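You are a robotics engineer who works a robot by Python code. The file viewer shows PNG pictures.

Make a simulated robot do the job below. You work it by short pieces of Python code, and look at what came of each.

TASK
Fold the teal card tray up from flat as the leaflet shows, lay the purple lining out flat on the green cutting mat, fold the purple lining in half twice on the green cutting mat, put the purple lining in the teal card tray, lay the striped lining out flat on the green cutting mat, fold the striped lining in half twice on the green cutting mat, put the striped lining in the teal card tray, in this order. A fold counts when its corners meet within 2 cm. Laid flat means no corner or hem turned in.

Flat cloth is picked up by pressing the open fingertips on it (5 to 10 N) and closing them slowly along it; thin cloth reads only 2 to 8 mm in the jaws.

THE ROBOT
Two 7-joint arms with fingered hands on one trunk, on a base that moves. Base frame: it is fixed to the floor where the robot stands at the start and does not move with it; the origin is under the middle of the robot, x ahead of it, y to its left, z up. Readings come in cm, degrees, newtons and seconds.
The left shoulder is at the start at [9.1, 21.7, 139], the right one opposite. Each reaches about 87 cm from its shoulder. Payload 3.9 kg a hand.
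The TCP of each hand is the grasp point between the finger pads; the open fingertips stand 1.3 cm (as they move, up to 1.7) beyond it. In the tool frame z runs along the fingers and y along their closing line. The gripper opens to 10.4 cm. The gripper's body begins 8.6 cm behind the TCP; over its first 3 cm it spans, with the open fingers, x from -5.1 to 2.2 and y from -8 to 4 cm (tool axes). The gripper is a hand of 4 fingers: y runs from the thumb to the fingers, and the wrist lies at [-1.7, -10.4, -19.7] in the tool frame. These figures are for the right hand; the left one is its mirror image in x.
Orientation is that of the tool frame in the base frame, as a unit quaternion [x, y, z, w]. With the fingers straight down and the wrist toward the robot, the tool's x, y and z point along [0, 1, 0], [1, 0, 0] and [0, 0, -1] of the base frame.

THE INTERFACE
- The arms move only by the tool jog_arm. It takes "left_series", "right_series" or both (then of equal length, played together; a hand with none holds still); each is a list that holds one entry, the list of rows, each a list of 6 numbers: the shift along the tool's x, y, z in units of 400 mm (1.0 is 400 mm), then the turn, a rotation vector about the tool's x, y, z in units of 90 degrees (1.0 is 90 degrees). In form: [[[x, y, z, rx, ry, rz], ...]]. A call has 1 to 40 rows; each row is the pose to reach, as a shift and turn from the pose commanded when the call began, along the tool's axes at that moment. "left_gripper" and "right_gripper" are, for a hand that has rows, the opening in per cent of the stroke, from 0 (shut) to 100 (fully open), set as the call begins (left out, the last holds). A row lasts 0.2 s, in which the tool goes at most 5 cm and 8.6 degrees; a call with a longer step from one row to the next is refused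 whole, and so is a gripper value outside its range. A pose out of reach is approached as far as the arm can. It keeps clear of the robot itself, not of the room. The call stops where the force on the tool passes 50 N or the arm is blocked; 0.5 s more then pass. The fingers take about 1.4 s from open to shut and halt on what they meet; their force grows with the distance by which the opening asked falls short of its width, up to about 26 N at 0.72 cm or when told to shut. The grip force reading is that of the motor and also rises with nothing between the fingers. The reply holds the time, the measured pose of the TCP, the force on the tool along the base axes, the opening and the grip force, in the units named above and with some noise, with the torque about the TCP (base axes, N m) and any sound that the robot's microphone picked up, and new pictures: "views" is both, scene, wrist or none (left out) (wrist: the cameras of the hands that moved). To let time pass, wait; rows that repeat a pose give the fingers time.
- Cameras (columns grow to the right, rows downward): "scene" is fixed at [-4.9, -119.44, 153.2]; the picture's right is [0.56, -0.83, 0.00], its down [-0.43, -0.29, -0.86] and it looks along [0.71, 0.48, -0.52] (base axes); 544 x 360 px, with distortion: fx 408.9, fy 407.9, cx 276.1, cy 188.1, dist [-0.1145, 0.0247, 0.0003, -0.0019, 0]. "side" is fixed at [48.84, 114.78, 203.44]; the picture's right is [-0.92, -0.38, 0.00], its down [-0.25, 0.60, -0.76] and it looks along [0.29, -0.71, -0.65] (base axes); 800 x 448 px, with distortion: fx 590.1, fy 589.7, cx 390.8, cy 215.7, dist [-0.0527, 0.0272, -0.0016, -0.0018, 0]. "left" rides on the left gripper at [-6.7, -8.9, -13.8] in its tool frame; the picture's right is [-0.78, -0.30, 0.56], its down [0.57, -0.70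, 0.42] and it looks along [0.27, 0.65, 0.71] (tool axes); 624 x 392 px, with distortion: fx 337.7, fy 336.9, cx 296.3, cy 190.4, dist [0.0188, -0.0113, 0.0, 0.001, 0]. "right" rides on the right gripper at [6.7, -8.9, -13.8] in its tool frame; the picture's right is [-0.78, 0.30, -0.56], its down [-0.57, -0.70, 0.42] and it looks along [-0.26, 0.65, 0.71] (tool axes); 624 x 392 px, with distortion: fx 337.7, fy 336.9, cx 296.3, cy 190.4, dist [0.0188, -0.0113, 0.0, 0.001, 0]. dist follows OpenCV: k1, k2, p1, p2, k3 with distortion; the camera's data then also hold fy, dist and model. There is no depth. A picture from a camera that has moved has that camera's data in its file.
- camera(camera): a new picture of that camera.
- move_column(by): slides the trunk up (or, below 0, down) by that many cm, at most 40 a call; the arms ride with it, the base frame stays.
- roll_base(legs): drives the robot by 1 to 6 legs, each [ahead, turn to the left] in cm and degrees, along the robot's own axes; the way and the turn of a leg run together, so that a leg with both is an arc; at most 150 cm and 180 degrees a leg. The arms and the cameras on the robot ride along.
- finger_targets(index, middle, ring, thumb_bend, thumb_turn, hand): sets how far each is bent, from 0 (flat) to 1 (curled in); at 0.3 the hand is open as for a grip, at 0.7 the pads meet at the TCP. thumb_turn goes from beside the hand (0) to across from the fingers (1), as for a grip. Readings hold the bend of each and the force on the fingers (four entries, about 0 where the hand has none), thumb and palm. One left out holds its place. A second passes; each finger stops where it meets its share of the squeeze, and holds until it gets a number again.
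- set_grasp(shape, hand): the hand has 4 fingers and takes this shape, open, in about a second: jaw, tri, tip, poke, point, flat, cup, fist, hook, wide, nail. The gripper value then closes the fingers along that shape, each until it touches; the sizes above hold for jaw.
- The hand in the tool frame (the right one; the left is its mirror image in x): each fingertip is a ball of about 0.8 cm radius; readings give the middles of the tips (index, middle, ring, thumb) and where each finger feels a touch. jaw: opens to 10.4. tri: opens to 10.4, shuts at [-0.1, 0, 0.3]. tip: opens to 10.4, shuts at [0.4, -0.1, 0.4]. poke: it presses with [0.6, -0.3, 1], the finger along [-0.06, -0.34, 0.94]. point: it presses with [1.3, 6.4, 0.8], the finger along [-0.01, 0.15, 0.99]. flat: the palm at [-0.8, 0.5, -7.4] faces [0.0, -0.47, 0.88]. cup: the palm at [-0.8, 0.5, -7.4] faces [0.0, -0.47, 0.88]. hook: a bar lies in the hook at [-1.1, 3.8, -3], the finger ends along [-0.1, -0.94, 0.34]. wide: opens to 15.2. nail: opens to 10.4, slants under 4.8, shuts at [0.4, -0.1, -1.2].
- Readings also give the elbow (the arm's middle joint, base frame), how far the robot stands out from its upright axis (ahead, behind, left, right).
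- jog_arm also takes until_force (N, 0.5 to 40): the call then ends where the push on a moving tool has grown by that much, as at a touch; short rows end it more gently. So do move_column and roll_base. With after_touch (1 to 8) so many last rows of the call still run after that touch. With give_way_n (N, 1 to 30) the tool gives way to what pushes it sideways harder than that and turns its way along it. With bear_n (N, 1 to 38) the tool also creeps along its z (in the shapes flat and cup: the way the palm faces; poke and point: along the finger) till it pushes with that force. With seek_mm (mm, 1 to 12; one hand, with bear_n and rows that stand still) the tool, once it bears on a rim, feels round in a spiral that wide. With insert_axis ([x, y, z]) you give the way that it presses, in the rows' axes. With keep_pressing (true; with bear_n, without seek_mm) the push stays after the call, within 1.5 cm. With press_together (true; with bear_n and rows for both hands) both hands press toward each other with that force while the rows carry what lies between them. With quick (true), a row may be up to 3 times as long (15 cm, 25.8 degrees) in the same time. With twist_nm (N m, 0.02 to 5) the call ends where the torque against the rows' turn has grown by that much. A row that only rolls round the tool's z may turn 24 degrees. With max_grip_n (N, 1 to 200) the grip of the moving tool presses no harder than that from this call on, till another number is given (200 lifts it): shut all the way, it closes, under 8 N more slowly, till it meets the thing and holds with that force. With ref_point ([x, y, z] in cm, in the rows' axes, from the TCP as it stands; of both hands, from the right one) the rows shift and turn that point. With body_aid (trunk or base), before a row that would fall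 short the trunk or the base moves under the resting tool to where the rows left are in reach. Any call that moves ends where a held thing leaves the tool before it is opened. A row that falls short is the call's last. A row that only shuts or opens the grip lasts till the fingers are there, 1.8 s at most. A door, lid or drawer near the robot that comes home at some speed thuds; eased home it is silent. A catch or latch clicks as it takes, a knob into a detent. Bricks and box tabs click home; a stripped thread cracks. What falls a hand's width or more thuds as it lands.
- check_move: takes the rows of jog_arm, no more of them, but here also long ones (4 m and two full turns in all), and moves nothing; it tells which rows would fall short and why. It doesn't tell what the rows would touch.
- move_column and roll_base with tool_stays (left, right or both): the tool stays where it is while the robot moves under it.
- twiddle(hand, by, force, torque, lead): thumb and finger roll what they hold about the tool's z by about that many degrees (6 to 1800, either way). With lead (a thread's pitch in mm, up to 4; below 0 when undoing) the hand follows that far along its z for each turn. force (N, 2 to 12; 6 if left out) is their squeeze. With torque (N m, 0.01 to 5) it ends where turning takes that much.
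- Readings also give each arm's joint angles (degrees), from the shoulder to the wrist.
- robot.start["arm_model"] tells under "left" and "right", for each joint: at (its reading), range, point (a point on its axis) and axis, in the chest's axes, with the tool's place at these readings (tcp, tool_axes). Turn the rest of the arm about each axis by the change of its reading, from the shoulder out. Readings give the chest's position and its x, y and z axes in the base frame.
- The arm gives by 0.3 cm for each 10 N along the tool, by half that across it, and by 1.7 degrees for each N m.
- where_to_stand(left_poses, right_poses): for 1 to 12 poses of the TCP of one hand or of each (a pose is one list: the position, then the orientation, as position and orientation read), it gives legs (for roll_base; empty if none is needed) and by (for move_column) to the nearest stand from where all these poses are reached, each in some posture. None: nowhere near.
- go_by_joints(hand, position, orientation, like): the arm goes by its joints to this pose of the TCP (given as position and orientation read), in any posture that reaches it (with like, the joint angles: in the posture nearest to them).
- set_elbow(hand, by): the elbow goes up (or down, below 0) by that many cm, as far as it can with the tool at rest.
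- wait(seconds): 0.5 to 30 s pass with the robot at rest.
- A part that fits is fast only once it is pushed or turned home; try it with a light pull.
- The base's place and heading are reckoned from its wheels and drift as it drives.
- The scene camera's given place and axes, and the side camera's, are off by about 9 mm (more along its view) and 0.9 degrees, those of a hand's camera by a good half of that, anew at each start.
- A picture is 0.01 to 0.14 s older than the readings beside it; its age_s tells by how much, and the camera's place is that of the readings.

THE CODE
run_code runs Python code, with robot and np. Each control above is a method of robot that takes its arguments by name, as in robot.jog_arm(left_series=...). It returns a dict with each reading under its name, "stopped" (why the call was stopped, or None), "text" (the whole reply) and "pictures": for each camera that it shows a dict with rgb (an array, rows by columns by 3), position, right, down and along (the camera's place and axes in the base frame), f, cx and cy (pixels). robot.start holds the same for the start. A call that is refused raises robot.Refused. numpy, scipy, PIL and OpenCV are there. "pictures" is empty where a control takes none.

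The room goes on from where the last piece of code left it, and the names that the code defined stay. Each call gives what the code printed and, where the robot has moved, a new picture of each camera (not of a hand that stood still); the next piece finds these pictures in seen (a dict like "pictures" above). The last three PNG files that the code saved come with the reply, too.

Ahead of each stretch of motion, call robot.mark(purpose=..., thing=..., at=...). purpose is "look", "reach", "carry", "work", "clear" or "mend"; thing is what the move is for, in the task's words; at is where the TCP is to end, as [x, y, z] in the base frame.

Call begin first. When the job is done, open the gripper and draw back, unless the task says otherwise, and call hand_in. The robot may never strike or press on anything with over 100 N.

Request:
begin()

```text
The code runs in /workdir/runs/start0.
time_s: 0.0
left_position: [58.19, -10.37, 120.51]
left_orientation: [0.707, 0.707, 0.0, 0.0]
left_contact_force: [0.3, 0.6, 0.4]
left_wrist_torque: [-0.01, -0.02, 0.01]
left_opening: 10.37
left_grip_force: 0.0
left_shape: jaw
left_bend: [0.3, 0.3, 0.3, 0.3, 0.98]
left_finger forces: [0.0, 0.1, 0.1, 0.1, 0.0, 0.1]
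left_fingertips: [[-1.15, 5.89, 0.28], [1.06, 5.95, 0.43], [3.53, 6.0, -0.04], [0.03, -5.96, 0.04]]
left_joint angles: [93.1, 29.2, -73.0, 80.2, -118.9, 79.5, -107.5]
left_elbow: [37.99, 24.35, 141.99]
right_position: [37.07, -40.66, 109.32]
right_orientation: [0.707, 0.707, 0.001, 0.0]
right_contact_force: [-1.1, -1.0, 0.2]
right_wrist_torque: [0.01, 0.0, -0.01]
right_opening: 10.37
right_grip_force: 0.0
right_shape: jaw
right_bend: [0.3, 0.3, 0.3, 0.3, 0.98]
right_finger forces: [0.0, 0.0, 0.1, 0.1, 0.0, 0.0]
right_fingertips: [[1.17, 5.9, 0.29], [-1.13, 6.02, 0.32], [-3.49, 5.93, 0.0], [0.0, -5.99, 0.17]]
right_joint angles: [-34.9, 40.2, 23.5, 143.3, 44.7, -72.6, 12.0]
right_elbow: [-6.82, -40.87, 118.89]
trunk travel left (down, up): [-82.2, 11.8]
robot x, y, heading: [0.14, -0.14, -0.2]
stands out: [65.9, 24.3, 30.6, 48.4]
chest position: [-0.0, 0.08, 136.83]
chest axes: [[1.0, 0.0, -0.0001], [0.0, 1.0, 0.0001], [0.0001, -0.0001, 1.0]]
at 0 s; pictures: scene, right, left, side
```

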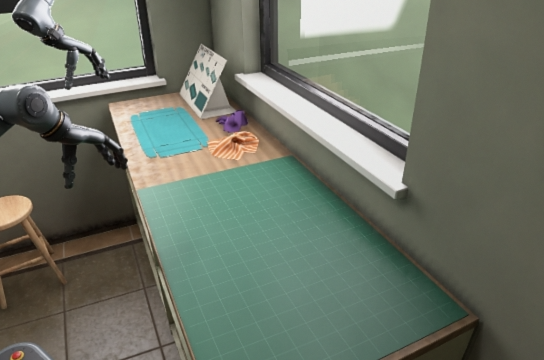

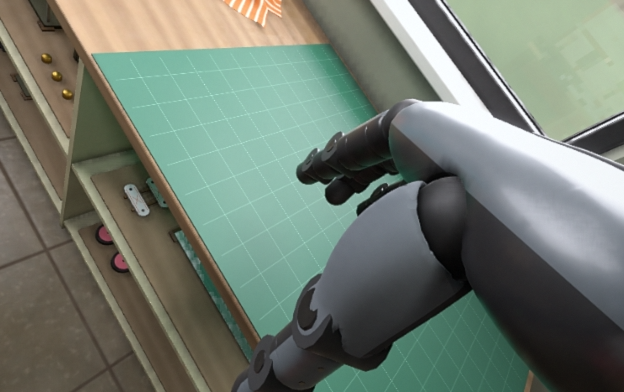

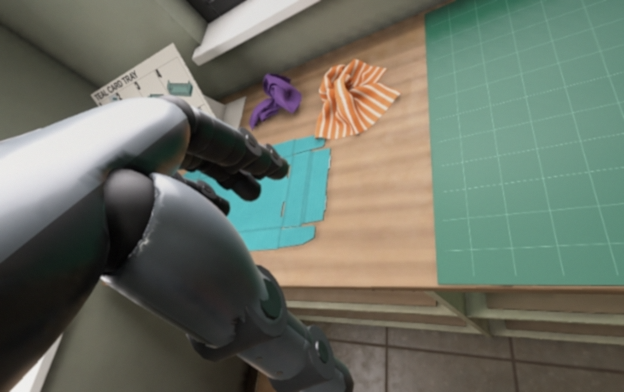

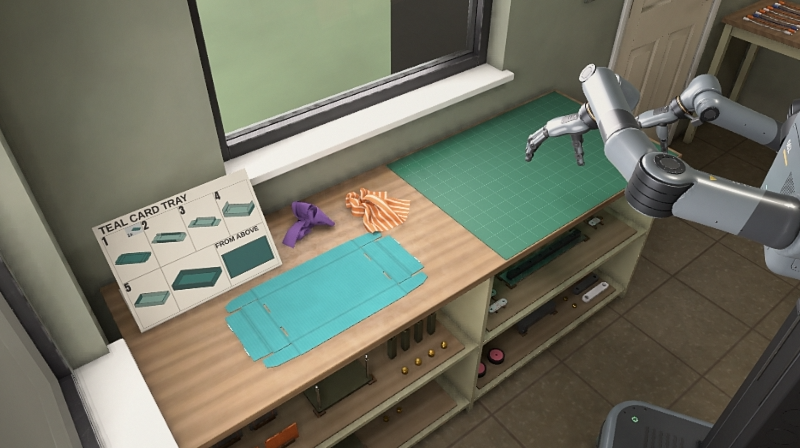

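```python
import numpy as np, cv2, json
from PIL import Image
S=robot.start
print(S.keys())
for k,v in S['pictures'].items():
    print(k,{a:(b if a!='rgb' else b.shape) for a,b in v.items()})
print(S['arm_model'])
def crop(p,box,scale,name):
    im=Image.fromarray(p['rgb']).crop(box)
    im=im.resize((int(im.width*scale),int(im.height*scale)),Image.LANCZOS); im.save(name)
P=S['pictures']
crop(P['side'],(80,160,300,340),5,'a.png')
crop(P['side'],(210,170,440,380),5,'b.png')
crop(P['scene'],(100,30,300,200),6,'c.png')
```

```text
dict_keys(['stopped', 'text', 'time_s', 'left_position', 'left_orientation', 'left_contact_force', 'left_wrist_torque', 'left_opening', 'left_grip_force', 'left_shape', 'left_bend', 'left_finger forces', 'left_fingertips', 'left_joint angles', 'left_elbow', 'right_position', 'right_orientation', 'right_contact_force', 'right_wrist_torque', 'right_opening', 'right_grip_force', 'right_shape', 'right_bend', 'right_finger forces', 'right_fingertips', 'right_joint angles', 'right_elbow', 'trunk travel left (down, up)', 'robot x, y, heading', 'stands out', 'chest position', 'chest axes', 'pictures', 'arm_model'])
scene {'position': array([  -4.9 , -119.44,  153.2 ]), 'right': array([ 0.5606, -0.8281,  0.    ]), 'down': array([-0.4265, -0.2888, -0.8572]), 'along': array([ 0.7098,  0.4805, -0.5151]), 'f': 408.9, 'cx': 276.1, 'cy': 188.1, 'fy': 407.9, 'dist': array([-0.1145,  0.0247,  0.0003, -0.0019,  0.    ]), 'model': 'radial', 'age_s': 0.095, 'rgb': (360, 544, 3)}
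right {'position': array([ 28.34, -33.84, 123.16]), 'right': array([ 0.2965, -0.7758,  0.557 ]), 'down': array([-0.7009, -0.5728, -0.4248]), 'along': array([ 0.6487, -0.2645, -0.7136]), 'f': 337.7, 'cx': 296.3, 'cy': 190.4, 'fy': 336.9, 'dist': array([ 0.0188, -0.0113,  0.    ,  0.001 ,  0.    ]), 'model': 'radial', 'age_s': 0.074, 'rgb': (392, 624, 3)}
left {'position': array([ 49.34, -17.08, 134.21]), 'right': array([-0.2971, -0.7761, -0.5562]), 'down': array([-0.6998,  0.5734, -0.4261]), 'along': array([ 0.6496,  0.2627, -0.7134]), 'f': 337.7, 'cx': 296.3, 'cy': 190.4, 'fy': 336.9, 'dist': array([ 0.0188, -0.0113,  0.    ,  0.001 ,  0.    ]), 'model': 'radial', 'age_s': 0.077, 'rgb': (392, 624, 3)}
side {'position': array([ 48.84, 114.78, 203.44]), 'right': array([-0.9239, -0.3826,  0.    ]), 'down': array([-0.2472,  0.597 , -0.7632]), 'along': array([ 0.292 , -0.7051, -0.6462]), 'f': 590.1, 'cx': 390.8, 'cy': 215.7, 'fy': 589.7, 'dist': array([-0.0527,  0.0272, -0.0016, -0.0018,  0.    ]), 'model': 'radial', 'age_s': 0.08, 'rgb': (448, 800, 3)}
{'left': {'at': [93.07, 29.22, -72.95, 80.2, -118.86, 79.46, -107.54], 'range': [[-66.0, 170.0], [-23.0, 147.0], [-147.0, 147.0], [2.0, 144.0], [-164.0, 164.0], [-115.0, 115.0], [-172.0, 172.0]], 'point': [[6.98, 15.37, 0.01], [9.03, 21.69, 2.07], [17.5, 23.28, 3.04], [37.82, 24.07, 5.34], [44.38, 14.88, 6.02], [47.73, -8.7, 3.24], [51.04, -8.7, -1.15]], 'axis': [[0.0, -0.9554, -0.2954], [-0.0537, -0.295, 0.954], [-0.9766, -0.1836, -0.1117], [0.1123, 0.0071, -0.9936], [-0.3469, 0.9374, -0.0325], [0.7613, 0.3016, 0.5739], [-0.602, 0.0, 0.7985]], 'slides': [False, False, False, False, False, False, False], 'tcp': [58.18, -10.38, -16.41], 'tool_axes': [[-0.0002, 1.0, -0.0002], [1.0, 0.0002, 0.0002], [0.0002, -0.0002, -1.0]]}, 'right':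 {'at': [-34.94, 40.16, 23.52, 143.32, 44.67, -72.65, 11.97], 'range': [[-66.0, 170.0], [-23.0, 147.0], [-147.0, 147.0], [2.0, 144.0], [-164.0, 164.0], [-115.0, 115.0], [-172.0, 172.0]], 'point': [[6.98, -15.33, 0.01], [5.8, -22.18, 0.36], [1.23, -27.35, -4.89], [-6.94, -40.81, -17.96], [4.22, -40.83, -16.15], [26.69, -42.26, -7.87], [30.0, -42.26, -12.27]], 'axis': [[0.0, -0.9553, 0.2957], [-0.8198, 0.1693, 0.547], [-0.5272, -0.596, -0.6056], [-0.1223, -0.6521, 0.7482], [0.9251, 0.1981, 0.3238], [0.1657, -0.9782, 0.125], [0.6019, -0.0001, -0.7986]], 'slides': [False, False, False, False, False, False, False], 'tcp': [37.13, -40.58, -27.53], 'tool_axes': [[-0.0001, 1.0, -0.0002], [1.0, 0.0001, 0.0001], [0.0001, -0.0002, -1.0]]}}
at 0 s; pictures: a.png, b.png, c.png
```

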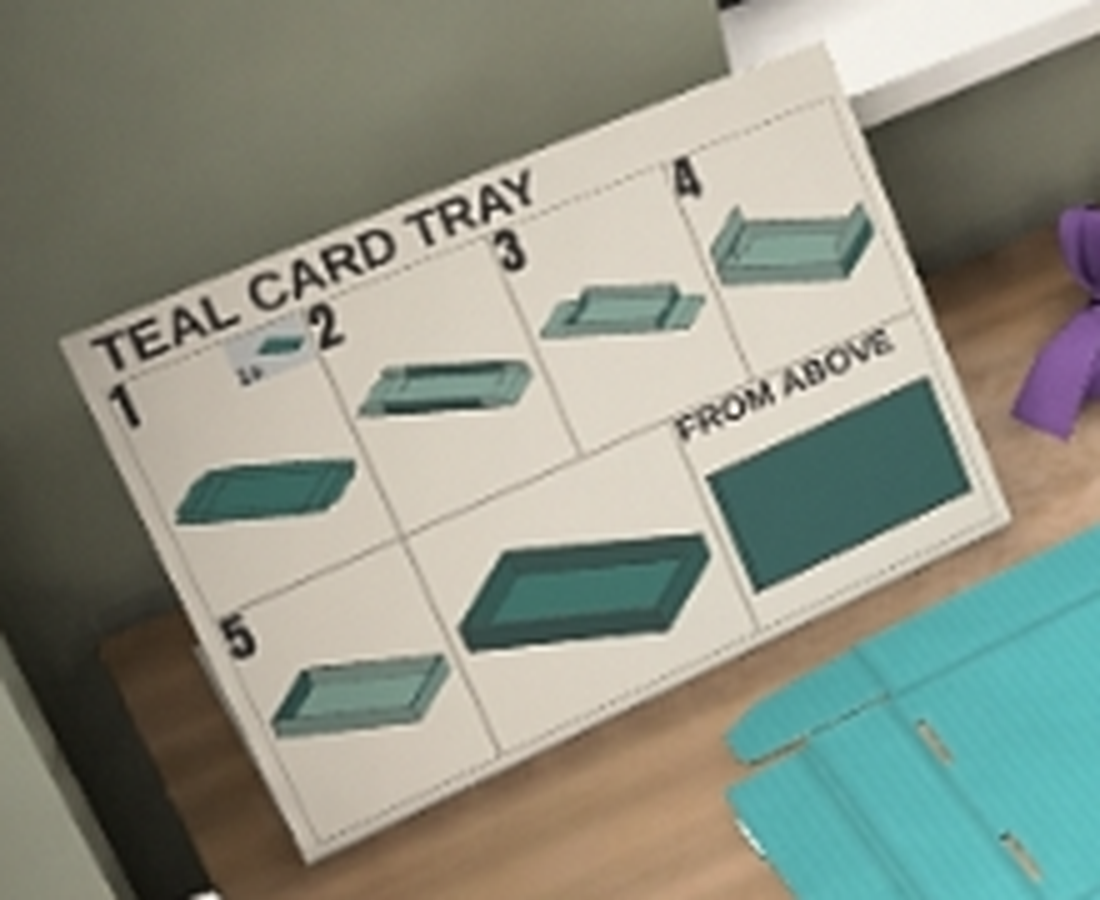

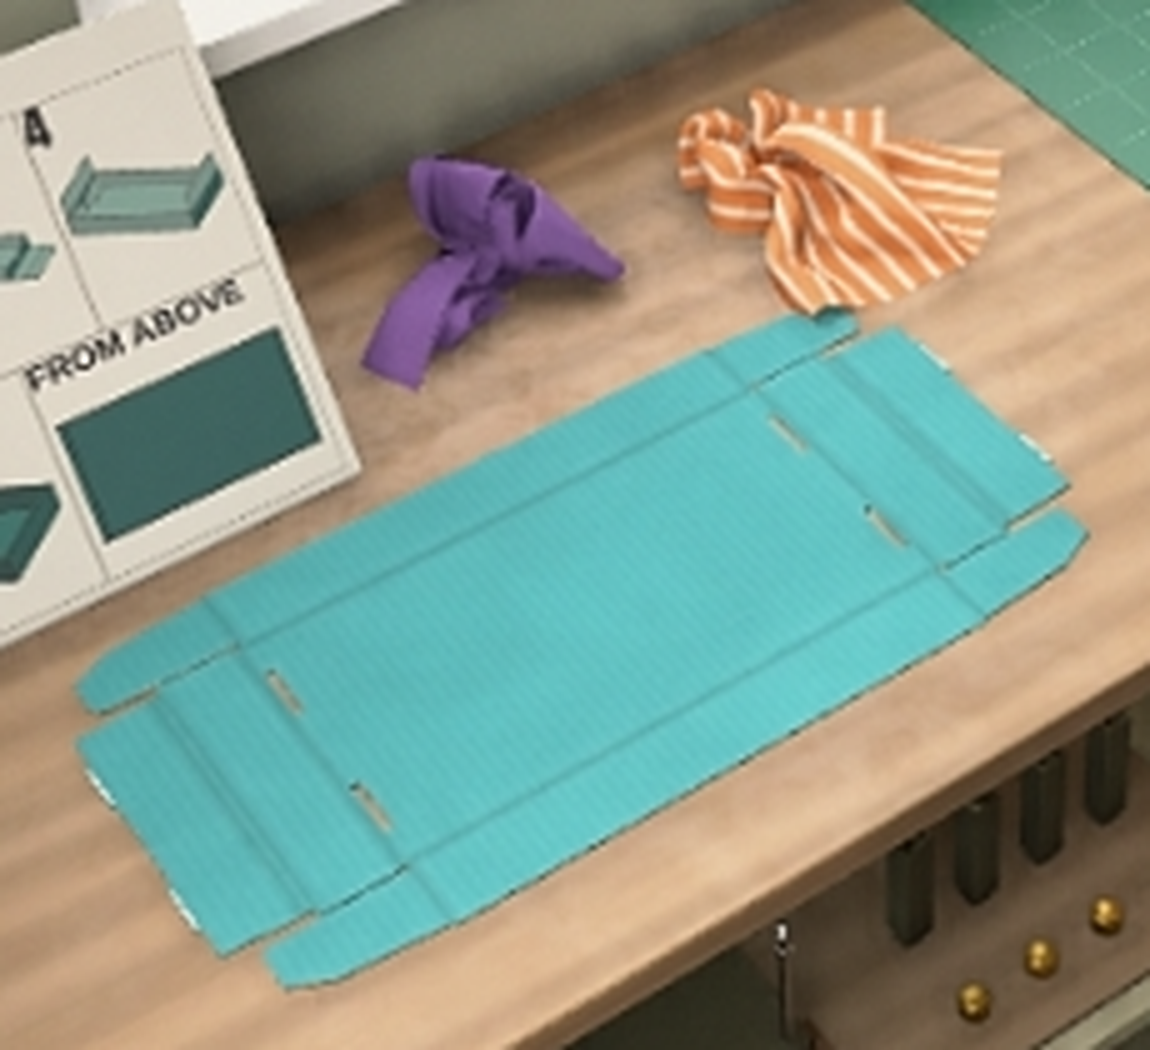

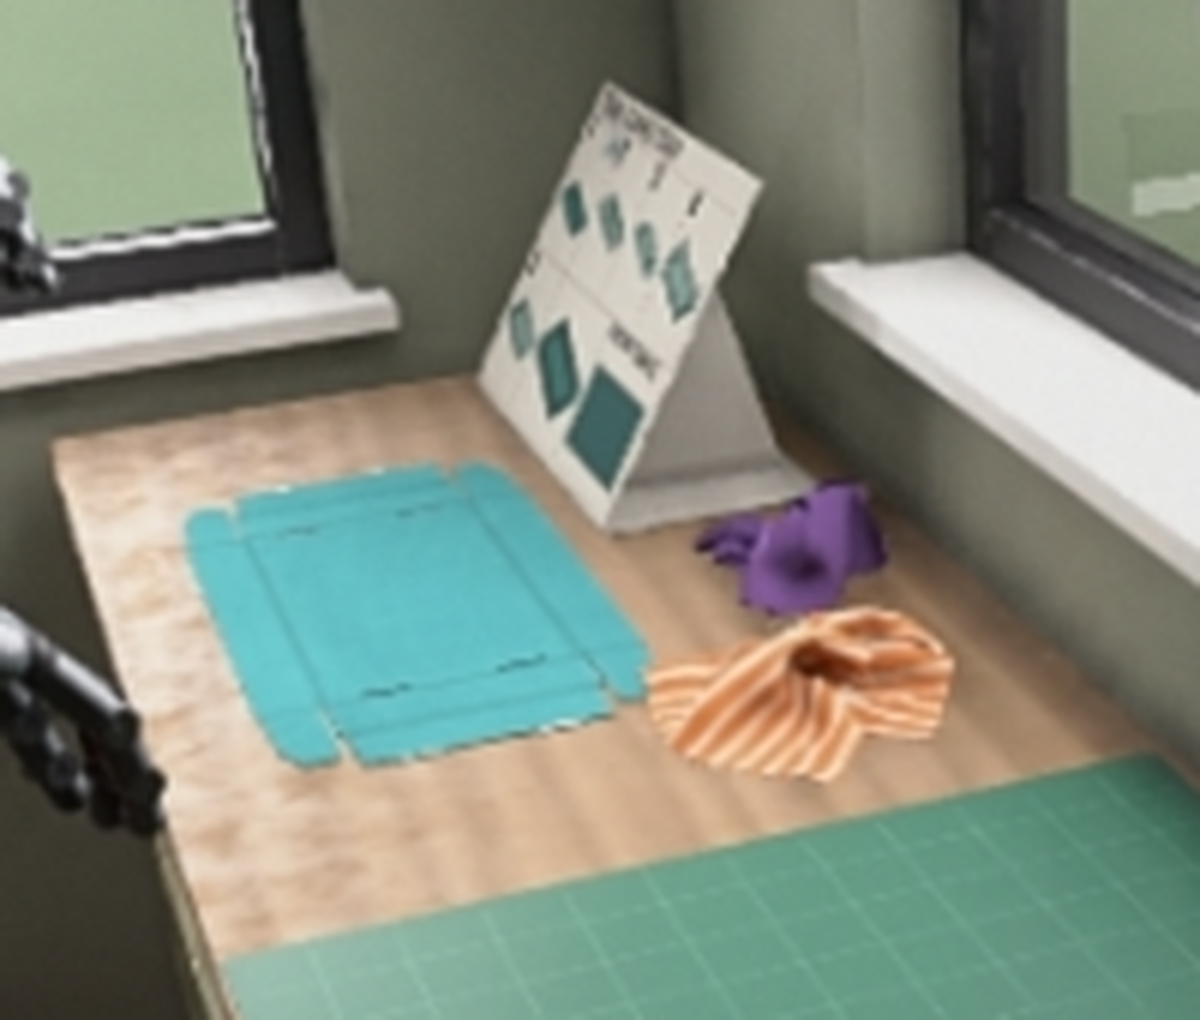

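```python
from scipy.spatial.transform import Rotation as Rot
from scipy.optimize import least_squares
import time
def Kmat(p): return np.array([[p['f'],0,p['cx']],[0,p.get('fy',p['f']),p['cy']],[0,0,1.]])
def Rc(p):
    R=np.array([p['right'],p['down'],p['along']],float)
    u,s,vt=np.linalg.svd(R); return u@vt
def ray(p,uv):
    uv=np.array(uv,float).reshape(-1,1,2)
    n=cv2.undistortPointsIter(uv,Kmat(p),np.array(p['dist'],float),None,None,(cv2.TERM_CRITERIA_COUNT|cv2.TERM_CRITERIA_EPS,50,1e-9)).reshape(-1,2)
    d=np.c_[n,np.ones(len(n))]@Rc(p)
    return d/np.linalg.norm(d,axis=1,keepdims=True)
def onz(p,uv,z):
    d=ray(p,uv); o=np.array(p['position'],float)
    return o+d*((z-o[2])/d[:,2:3])
def proj(p,X):
    X=np.array(X,float).reshape(-1,3)
    c=(X-np.array(p['position'],float))@Rc(p).T
    uv,_=cv2.projectPoints(c,np.zeros(3),np.zeros(3),Kmat(p),np.array(p['dist'],float))
    return uv.reshape(-1,2)
def tri(lst):
    A=np.zeros((3,3));b=np.zeros(3)
    for p,uv in lst:
        d=ray(p,uv)[0];M=np.eye(3)-np.outer(d,d);A+=M;b+=M@np.array(p['position'],float)
    X=np.linalg.solve(A,b)
    return X,[np.round(proj(p,X)[0]-np.array(uv),1) for p,uv in lst]
def grab(cam,n=1):
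    ps=[robot.camera(camera=cam)['pictures'][cam] for i in range(n)]
    p=dict(ps[-1]); p['rgb']=np.clip(np.mean([q['rgb'].astype(float) for q in ps],0)+.5,0,255).astype(np.uint8)
    return p
def zoom(p,box,scale,name,grid=10,pts=None):
    x0,y0,x1,y1=box
    M=np.array([[scale,0,-x0*scale],[0,scale,-y0*scale]],float)
    im=cv2.warpAffine(p['rgb'],M,(int((x1-x0)*scale),int((y1-y0)*scale)),flags=cv2.INTER_CUBIC)
    im=np.ascontiguousarray(im)
    if grid:
        for x in range(int(np.ceil(x0/grid)*grid),int(x1),grid):
            X=int((x-x0)*scale);cv2.line(im,(X,0),(X,8),(255,255,0),1);cv2.putText(im,str(x),(X-10,20),0,.35,(255,255,0),1)
        for y in range(int(np.ceil(y0/grid)*grid),int(y1),grid):
            Y=int((y-y0)*scale);cv2.line(im,(0,Y),(8,Y),(255,255,0),1);cv2.putText(im,str(y),(10,Y+4),0,.35,(255,255,0),1)
    if pts is not None:
        for u,v in pts: cv2.drawMarker(im,(int(round((u-x0)*scale)),int(round((v-y0)*scale))),(255,0,0),cv2.MARKER_CROSS,9,1)
    Image.fromarray(im).save(name)
A0={c:grab(c,6) for c in ['scene','side','left','right']}
zoom(A0['left'],(80,20,460,300),3,'a.png',20)
zoom(A0['side'],(210,220,440,380),5,'b.png')
zoom(A0['scene'],(100,85,300,200),6,'c.png')
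```

```text
at 0 s; pictures: a.png, b.png, c.png
```

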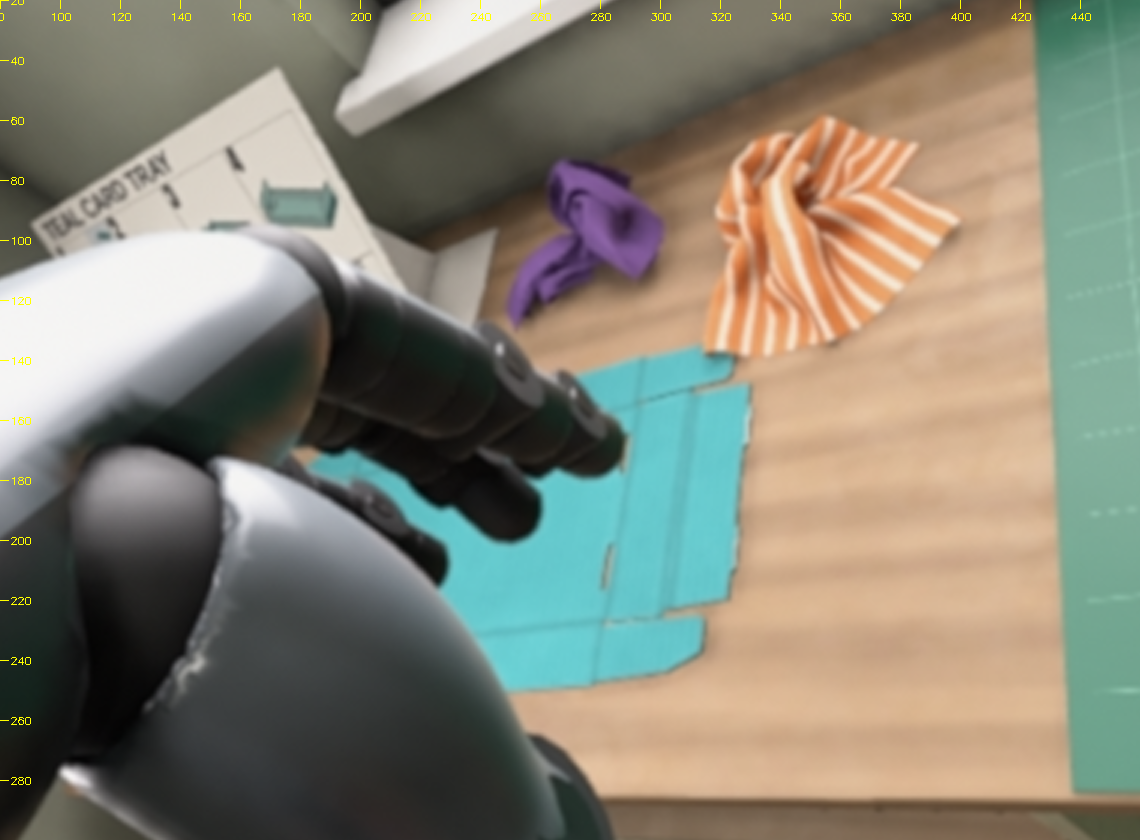

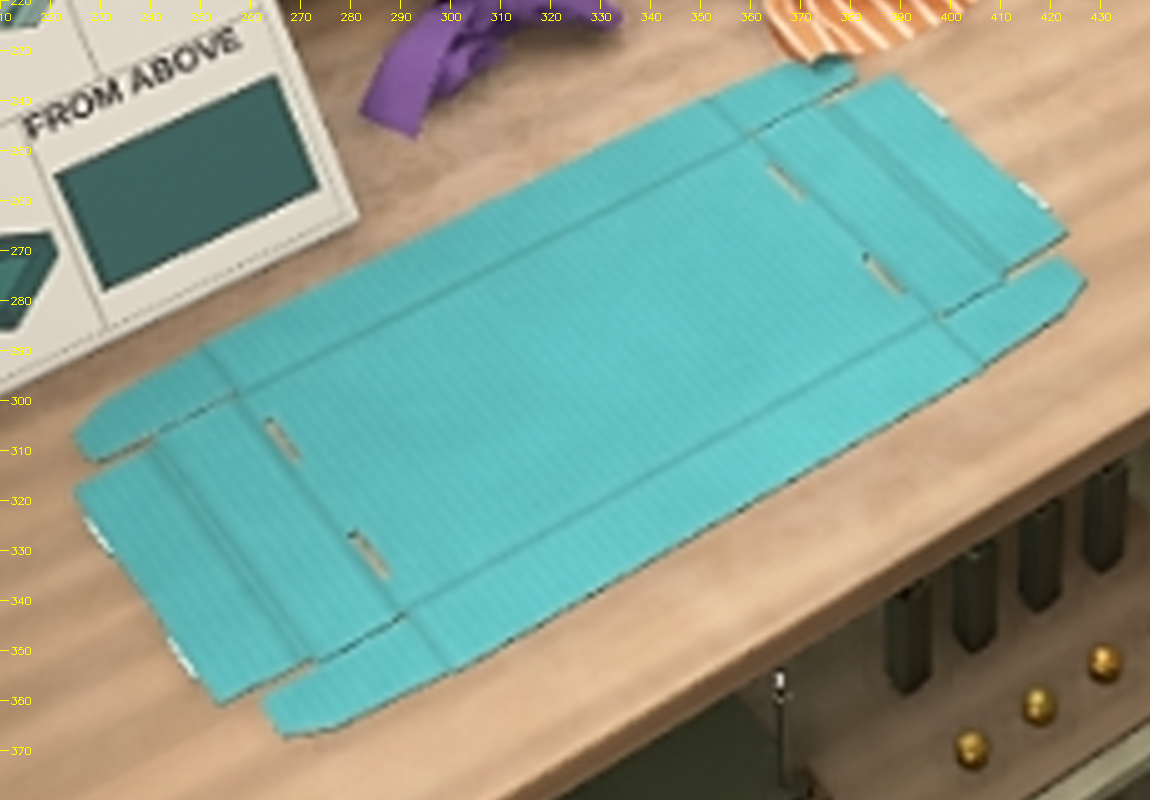

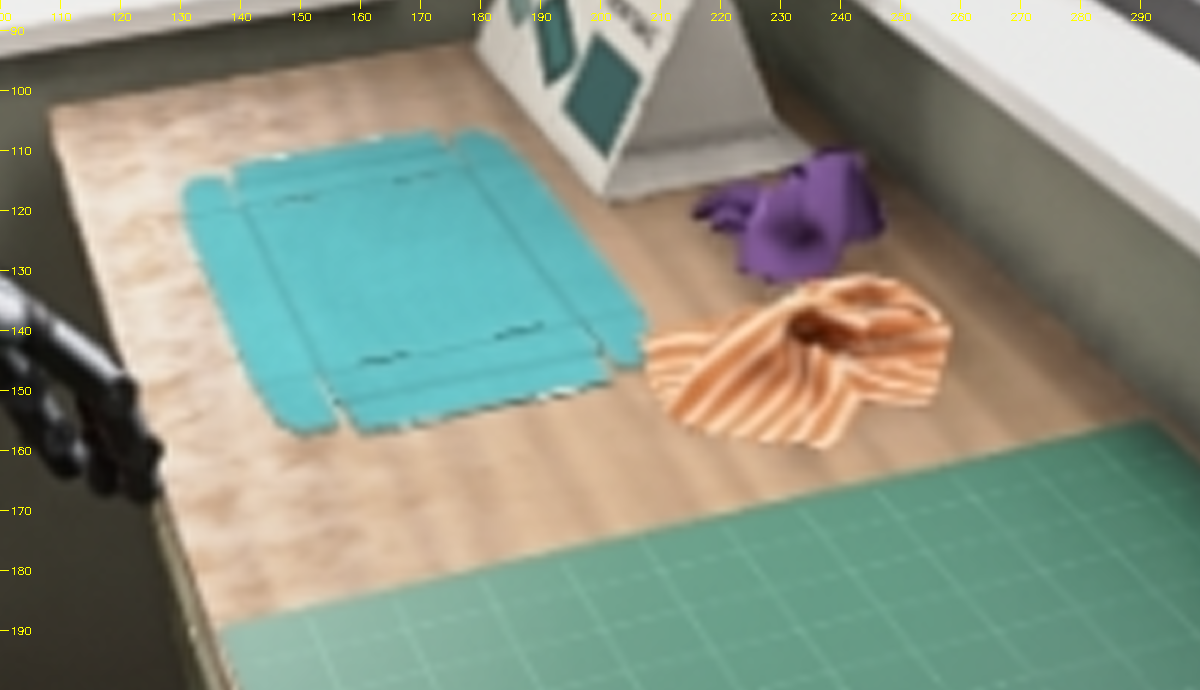

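```python
def tile(items,name,cols=4,half=15,scale=9):
    ims=[]
    for p,(u,v) in items:
        zoom(p,(int(u)-half,int(v)-half,int(u)+half,int(v)+half),scale,'/tmp/t.png',5,[(u,v)])
        ims.append(np.array(Image.open('/tmp/t.png')))
    while len(ims)%cols: ims.append(ims[0]*0)
    Image.fromarray(np.vstack([np.hstack(ims[i:i+cols]) for i in range(0,len(ims),cols)])).save(name)
obs={
'FL':{'side':(257.6,298.8),'scene':(176.7,113)},
'NL':{'side':(291,342.6),'scene':(140.3,119.2)},
'FR':{'side':(360,247.4),'scene':(196.7,139),'left':(292.3,154.7)},
'NR':{'side':(397.6,283.2),'scene':(153.3,148),'left':(281,227.3)},
'sRF':{'side':(367.4,256),'scene':(186.5,140)},
'sRN':{'side':(386.8,274.6),'scene':(164.2,144.7),'left':(282.3,208.7)},
'sLF':{'side':(266.6,308),'scene':(169.2,114.8)},
'sLN':{'side':(284,331),'scene':(149.5,118.3)},
'mNL':{'side':(506,259),'scene':(137,189.7),'left':(437.7,283.7),'right':(93,54)},
'mFL':{'side':(388,167),'scene':(292,155.2),'left':(425,14),'right':(328,44)},
'mFR':{'side':(556,92),'scene':(469,315)},
}
for k,o in obs.items(): 
    X,e=tri([(A0[c],uv) for c,uv in o.items()]); print(k,np.round(X,1),e)
tile([(A0[c],uv) for k in ['mNL','mFL','mFR'] for c,uv in obs[k].items()],'a.png')
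```

```text
FL [124.8  28.1  81.7] [array([-1.3, -2. ]), array([-0.9,  1. ])]
NL [109.3  37.3  81.5] [array([-2.2, -3. ]), array([-1.4,  1.4])]
FR [107.5  -1.1  81.5] [array([-2. , -0.7]), array([-2.6,  0.7]), array([ 2.4, -2.9])]
NR [91.5  8.1 81.4] [array([-1.9, -0.8]), array([-2.4,  0.3]), array([ 2.5, -2.1])]
sRF [104.1   0.8  81.6] [array([-1.6, -2.3]), array([-1.3,  1.4])]
sRN [95.7  6.2 81.6] [array([-2., -1.]), array([-2.7,  0.8]), array([ 2.2, -2.9])]
sLF [121.1  29.7  81.5] [array([-1.7, -2.6]), array([-1.2,  1.3])]
sLN [112.8  34.7  81.4] [array([-1.9, -2.7]), array([-1.3,  1.3])]
mNL [ 65.6 -12.9  81.1] [array([-2.4,  0.4]), array([-3.1,  1.2]), array([ 6. , -0.2]), array([ 3.9, -4.5])]
mFL [116.6 -42.7  81.1] [array([-4. , -0.3]), array([-4.2,  1.8]), array([ 5., -1.]), array([ 4.8, -0.6])]
mFR [  70.2 -121.    82.1] [array([-0.7, -1.3]), array([-1.7,  2.1])]
at 0 s; pictures: t.png, a.png
```

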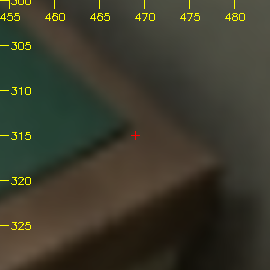

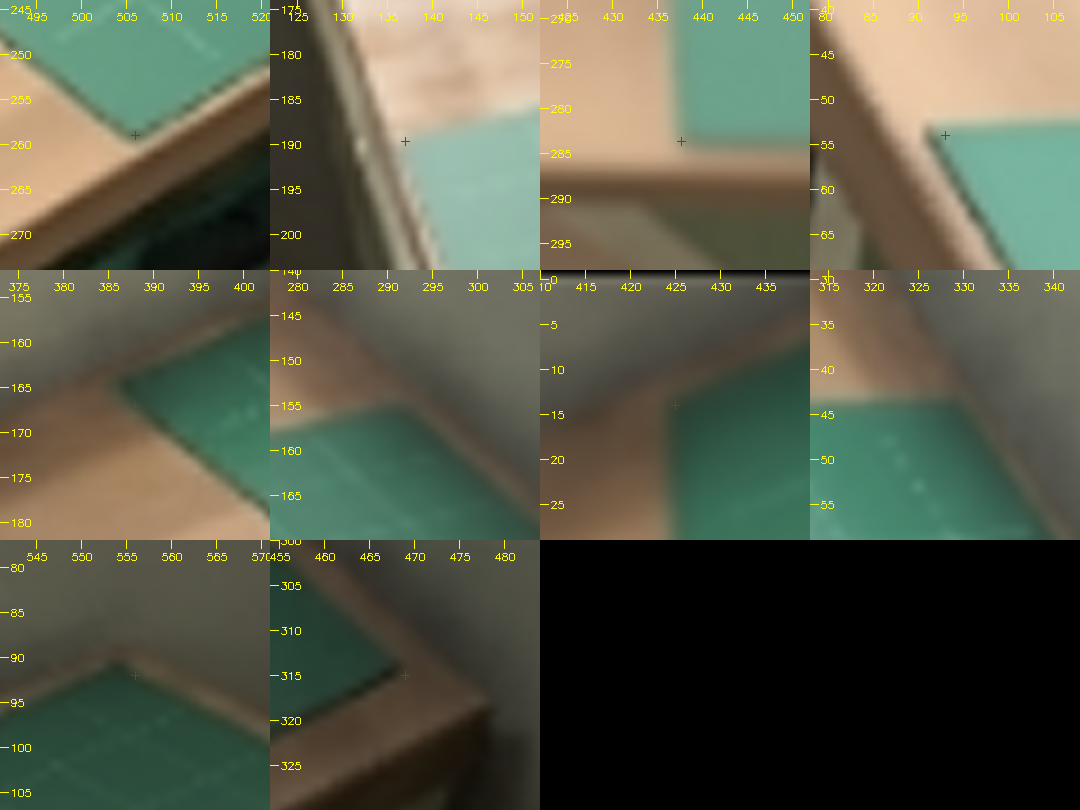

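```python
obs['mNL']={'side':(505.7,259.3),'scene':(136.2,189.2),'left':(437,284.3),'right':(91.3,53)}
obs['mFL']={'side':(386,164.7),'scene':(292,154.8),'left':(424.3,13.5),'right':(329.3,43.4)}
obs['mFR']={'side':(554,90.6),'scene':(468.5,313.8)}
def tipsw(r,h):
    return np.array(r[h+'_position'])+Rot.from_quat(r[h+'_orientation']).apply(np.array(r[h+'_fingertips']))
T=np.vstack([tipsw(S,'left'),tipsw(S,'right')])
zoom(A0['side'],(510,90,700,190),6,'a.png',10,proj(A0['side'],T))
zoom(A0['scene'],(30,30,150,200),6,'b.png',10,proj(A0['scene'],T))
zoom(A0['left'],(160,100,380,392),3.5,'c1.png',10,proj(A0['left'],T[:4]))
zoom(A0['right'],(200,100,420,392),3.5,'c2.png',10,proj(A0['right'],T[4:]))
Image.fromarray(np.hstack([np.array(Image.open(f)) for f in ['c1.png','c2.png']])).save('c.png')
import os
for f in ['c1.png','c2.png']: os.remove(f)
print(proj(A0['side'],T),proj(A0['scene'],T),proj(A0['left'],T[:4]),proj(A0['right'],T[4:]))
```

```text
[[527.41023928 153.14997121]
 [525.15720826 158.24164047]
 [523.02364637 161.93548944]
 [574.4044186  165.47483795]
 [614.94243421 150.83624986]
 [615.35553073 146.73531307]
 [616.80450191 141.75898255]
 [658.21809966 157.53506464]] [[104.61492717  79.18845023]
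 [100.48220772  78.6002885 ]
 [ 95.50600645  75.91631868]
 [ 66.27284361  88.42872229]
 [109.75313605 164.3138139 ]
 [116.17276907 166.75679647]
 [121.90167034 168.35894729]
 [ 67.71773147 186.6083806 ]] [[281.54792301 171.63348914]
 [256.41594903 192.23968368]
 [223.4787129  210.23654452]
 [335.63067252 384.20585968]] [[310.01805299 174.08230991]
 [337.53747889 193.92347036]
 [367.23865359 213.41885168]
 [253.81891356 388.33535356]]
at 0 s; pictures: a.png, b.png, c.png
```

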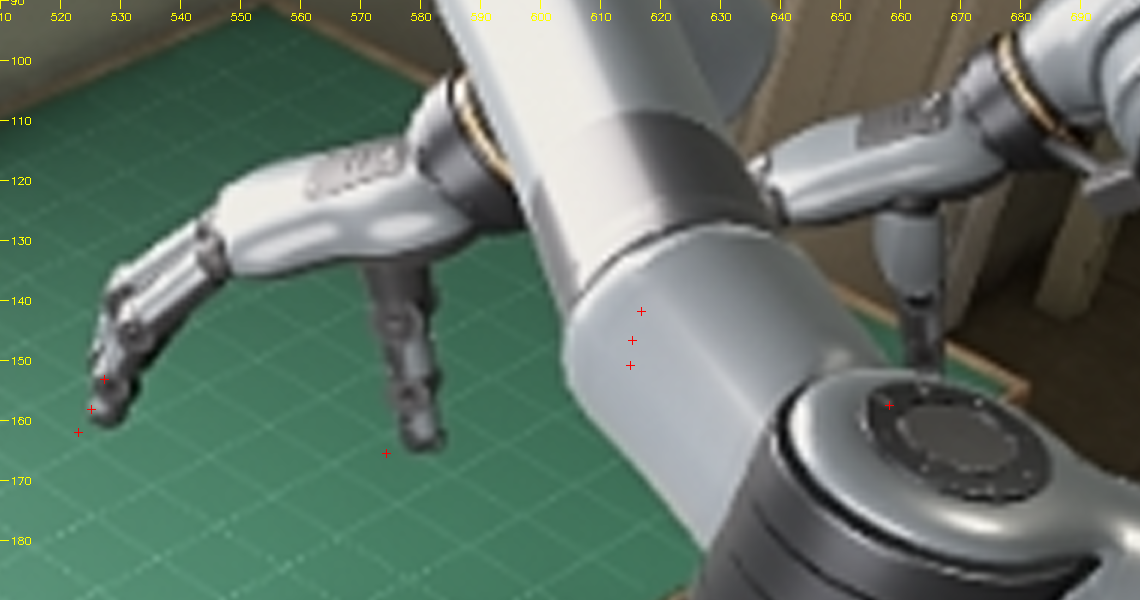

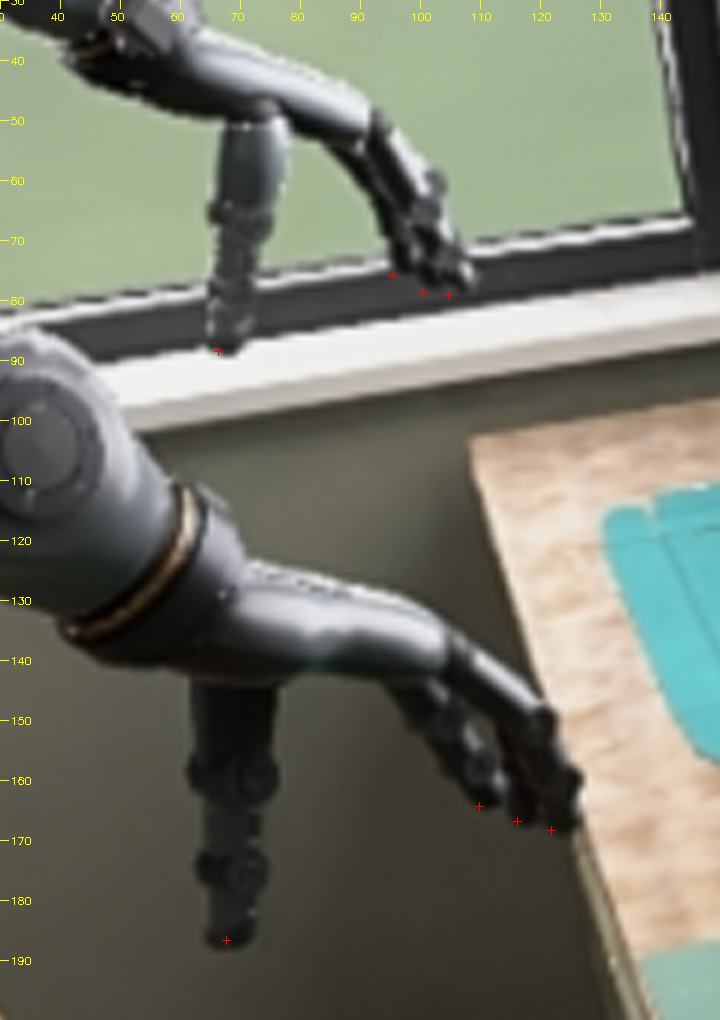

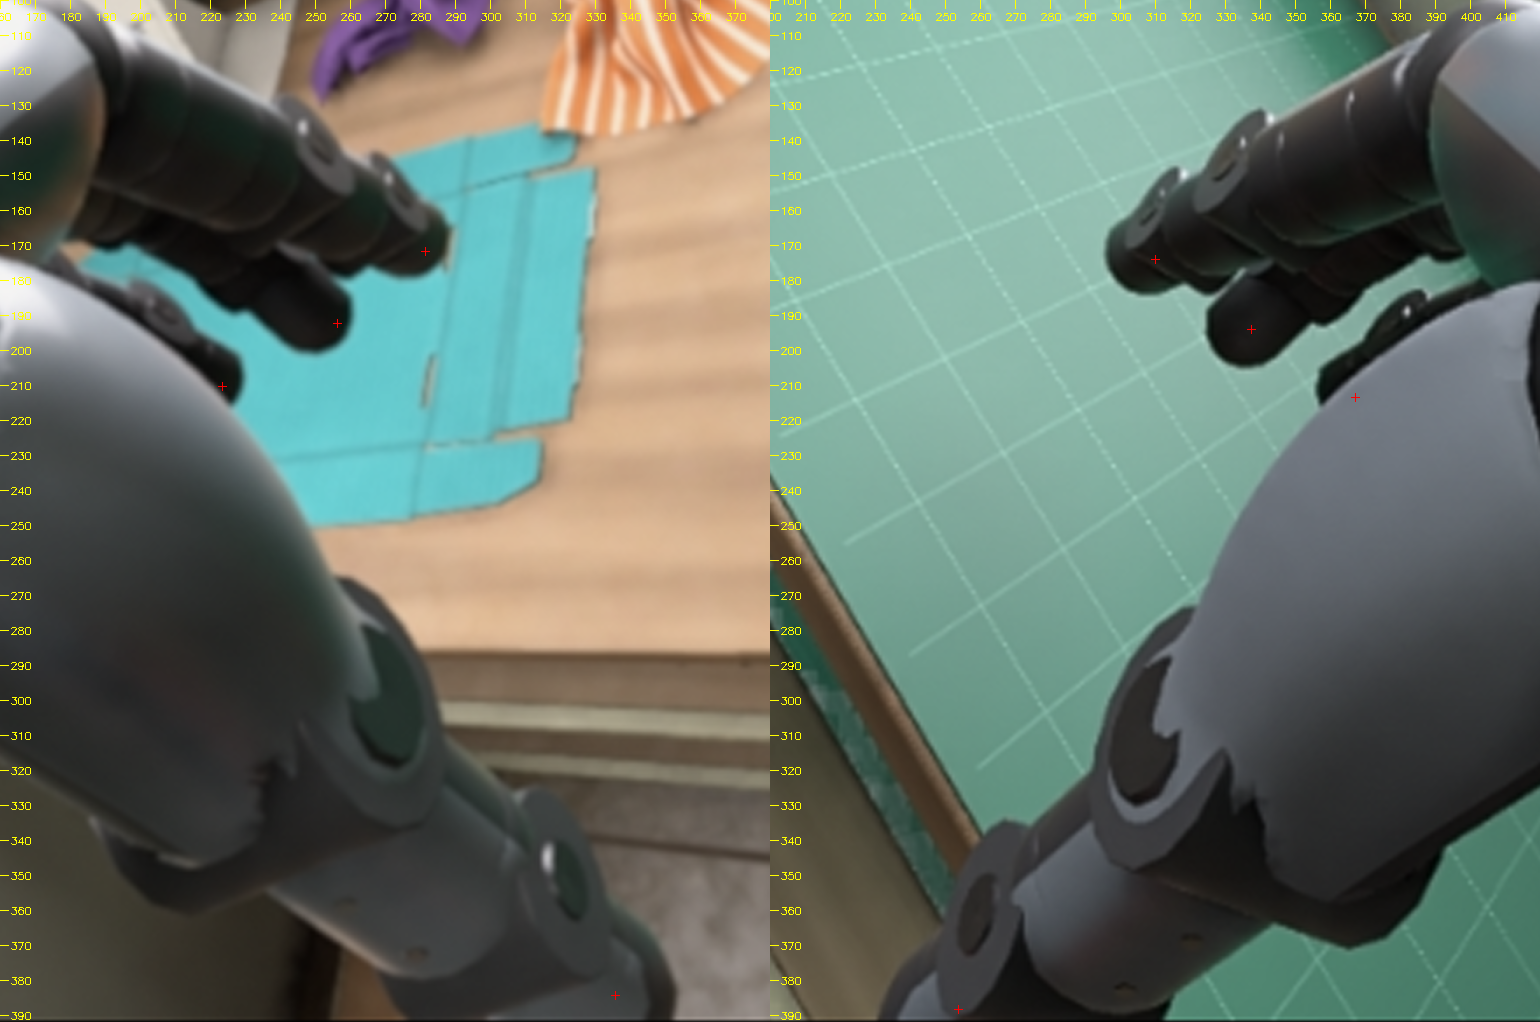

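```python
cams=['side','scene','left','right']
def corr(p,d):
    R=Rc(p); R2=Rot.from_rotvec(np.radians(d[3:])).as_matrix()@R
    q=dict(p); q['position']=np.array(p['position'],float)+d[:3]@R
    q['right'],q['down'],q['along']=R2; return q
known=[('side',T[3],(580.5,162)),('side',T[2],(528,158)),('scene',T[3],(67.7,86)),('scene',T[0],(106,76)),('scene',T[7],(68.5,185)),('scene',T[6],(123,165.5)),('scene',T[5],(117,164.5)),('scene',T[4],(110.5,162)),
('left',T[0],(277.5,168.5)),('left',T[1],(250,189.5)),('left',T[2],(219,207)),('right',T[4],(307.5,172.5)),('right',T[5],(336,193.3))]
names=list(obs)
def resid(x):
    D={c:corr(A0[c],x[6*i:6*i+6]) for i,c in enumerate(cams)}
    z=x[24]; XY=x[25:].reshape(-1,2); r=[]
    for i,c in enumerate(cams):
        s=0.55 if i<2 else 0.32
        r+=list(x[6*i:6*i+3]/s)+list(x[6*i+3:6*i+6]/s)
    for k,xy in zip(names,XY):
        for c,uv in obs[k].items(): r+=list((proj(D[c],[*xy,z])[0]-uv)/0.5)
    for c,X,uv in known: r+=list((proj(D[c],X)[0]-uv)/(0.8 if c in('side','scene') else 2))
    return np.array(r)
x0=np.r_[np.zeros(24),81.4,np.concatenate([tri([(A0[c],uv) for c,uv in obs[k].items()])[0][:2] for k in names])]
sol=least_squares(resid,x0);x=sol.x
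print(np.round(x[:24].reshape(4,6),2),x[24],np.sqrt(np.mean(sol.fun**2)))
CORR={c:x[6*i:6*i+6] for i,c in enumerate(cams)}
PT={k:v for k,v in zip(names,x[25:].reshape(-1,2))}
for k in names: print(k,np.round(PT[k],2))
def C(p,c): return corr(p,CORR[c])
B0={c:C(A0[c],c) for c in cams}
for a,b in [('mNL','mFL'),('mFR','mFL'),('NL','FL'),('NR','FR'),('NR','NL'),('FR','FL')]:
    d=PT[b]-PT[a]; print(a,b,np.linalg.norm(d),np.degrees(np.arctan2(d[1],d[0])))
```

```text
[[-0.04  0.16 -0.22  0.35  0.48  0.23]
 [ 0.63 -0.32  0.46  0.55  0.58 -0.02]
 [ 0.19  0.17  0.21  0.01 -0.28 -0.14]
 [ 0.14  0.01 -0.09 -0.    0.06 -0.58]] 80.02250995659399 0.507724040431126
FL [125.32  29.68]
NL [109.39  38.91]
FR [108.14  -0.27]
NR [92.    8.98]
sRF [104.58   2.3 ]
sRN [96.16  7.13]
sLF [121.39  31.4 ]
sLN [112.97  36.34]
mNL [ 65.98 -12.2 ]
mFL [118.06 -42.56]
mFR [  72.85 -120.66]
mNL mFL 60.28488581390572 -30.238878601342122
mFR mFL 90.24293444207514 59.9360187873115
NL FL 18.40717575685494 -30.08945251593469
NR FR 18.604116179866043 -29.810369063308304
NR NL 34.61638430047773 59.83737121290894
FR FL 34.526074002573644 60.163635660022976
at 0 s; pictures: none, as the robot has not moved
```

```python
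TH=np.radians(-30.1)
RW=Rot.from_rotvec([0,0,TH])
def w2b(p): return RW.apply(np.array(p,float))
def b2w(p): return RW.inv().apply(np.array(p,float))
def ortho(p,ur,vr,z,s,name=None,grid=5,pts=None):
    # picture: up = +u (away from the robot), left = +v
    us=np.arange(ur[1],ur[0],-1/s); vs=np.arange(vr[1],vr[0],-1/s)
    V,U=np.meshgrid(vs,us)
    X=w2b(np.c_[U.ravel(),V.ravel(),np.full(U.size,z)])
    c=(X-np.array(p['position']))@Rc(p).T
    xn=c[:,0]/c[:,2];yn=c[:,1]/c[:,2];r2=xn**2+yn**2;k1,k2,p1,p2,k3=p['dist']
    f=1+k1*r2+k2*r2**2
    mu=(xn*f+2*p1*xn*yn+p2*(r2+2*xn**2))*p['f']+p['cx'];mv=(yn*f+p1*(r2+2*yn**2)+2*p2*xn*yn)*p['fy']+p['cy']
    bad=(c[:,2]<=0)|(r2>2);mu[bad]=-9;mv[bad]=-9
    im=cv2.remap(p['rgb'],mu.reshape(U.shape).astype(np.float32),mv.reshape(U.shape).astype(np.float32),cv2.INTER_CUBIC)
    raw=im.copy()
    if grid:
        for v in np.arange(np.ceil(vr[0]/grid)*grid,vr[1],grid):
            X=int(round((vr[1]-v)*s));cv2.line(im,(X,0),(X,8),(255,255,0),1);cv2.putText(im,'%g'%v,(X-10,20),0,.4,(255,255,0),1)
            for u in np.arange(np.ceil(ur[0]/grid)*grid,ur[1],grid):
                cv2.circle(im,(X,int(round((ur[1]-u)*s))),1,(255,255,0),-1)
        for u in np.arange(np.ceil(ur[0]/grid)*grid,ur[1],grid):
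            Y=int(round((ur[1]-u)*s));cv2.line(im,(0,Y),(8,Y),(255,255,0),1);cv2.putText(im,'%g'%u,(10,Y+4),0,.4,(255,255,0),1)
    if pts is not None:
        for q in pts: cv2.drawMarker(im,(int(round((vr[1]-q[1])*s)),int(round((ur[1]-q[0])*s))),(255,0,0),cv2.MARKER_CROSS,11,1)
    if name: Image.fromarray(im).save(name)
    return im if grid else raw
for k in names: print(k,np.round(b2w([*PT[k],80]),2))
ortho(B0['side'],(55,130),(-75,125),80,7,'a.png',10)
ortho(B0['side'],(65,105),(40,100),80.1,24,'b.png',2)
ortho(B0['left'],(60,125),(20,90),80.1,16,'c.png',5)
```

```text
FL [93.53 88.53 80.  ]
NL [75.13 88.52 80.  ]
FR [93.69 54.   80.  ]
NR [75.09 53.91 80.  ]
sRF [89.32 54.44 80.  ]
sRN [79.62 54.39 80.  ]
sLF [89.27 88.04 80.  ]
sLN [79.51 88.1  80.  ]
mNL [63.2  22.54 80.  ]
mFL [123.48  22.39  80.  ]
mFR [123.54 -67.85  80.  ]
at 0 s; pictures: a.png, b.png, c.png
```

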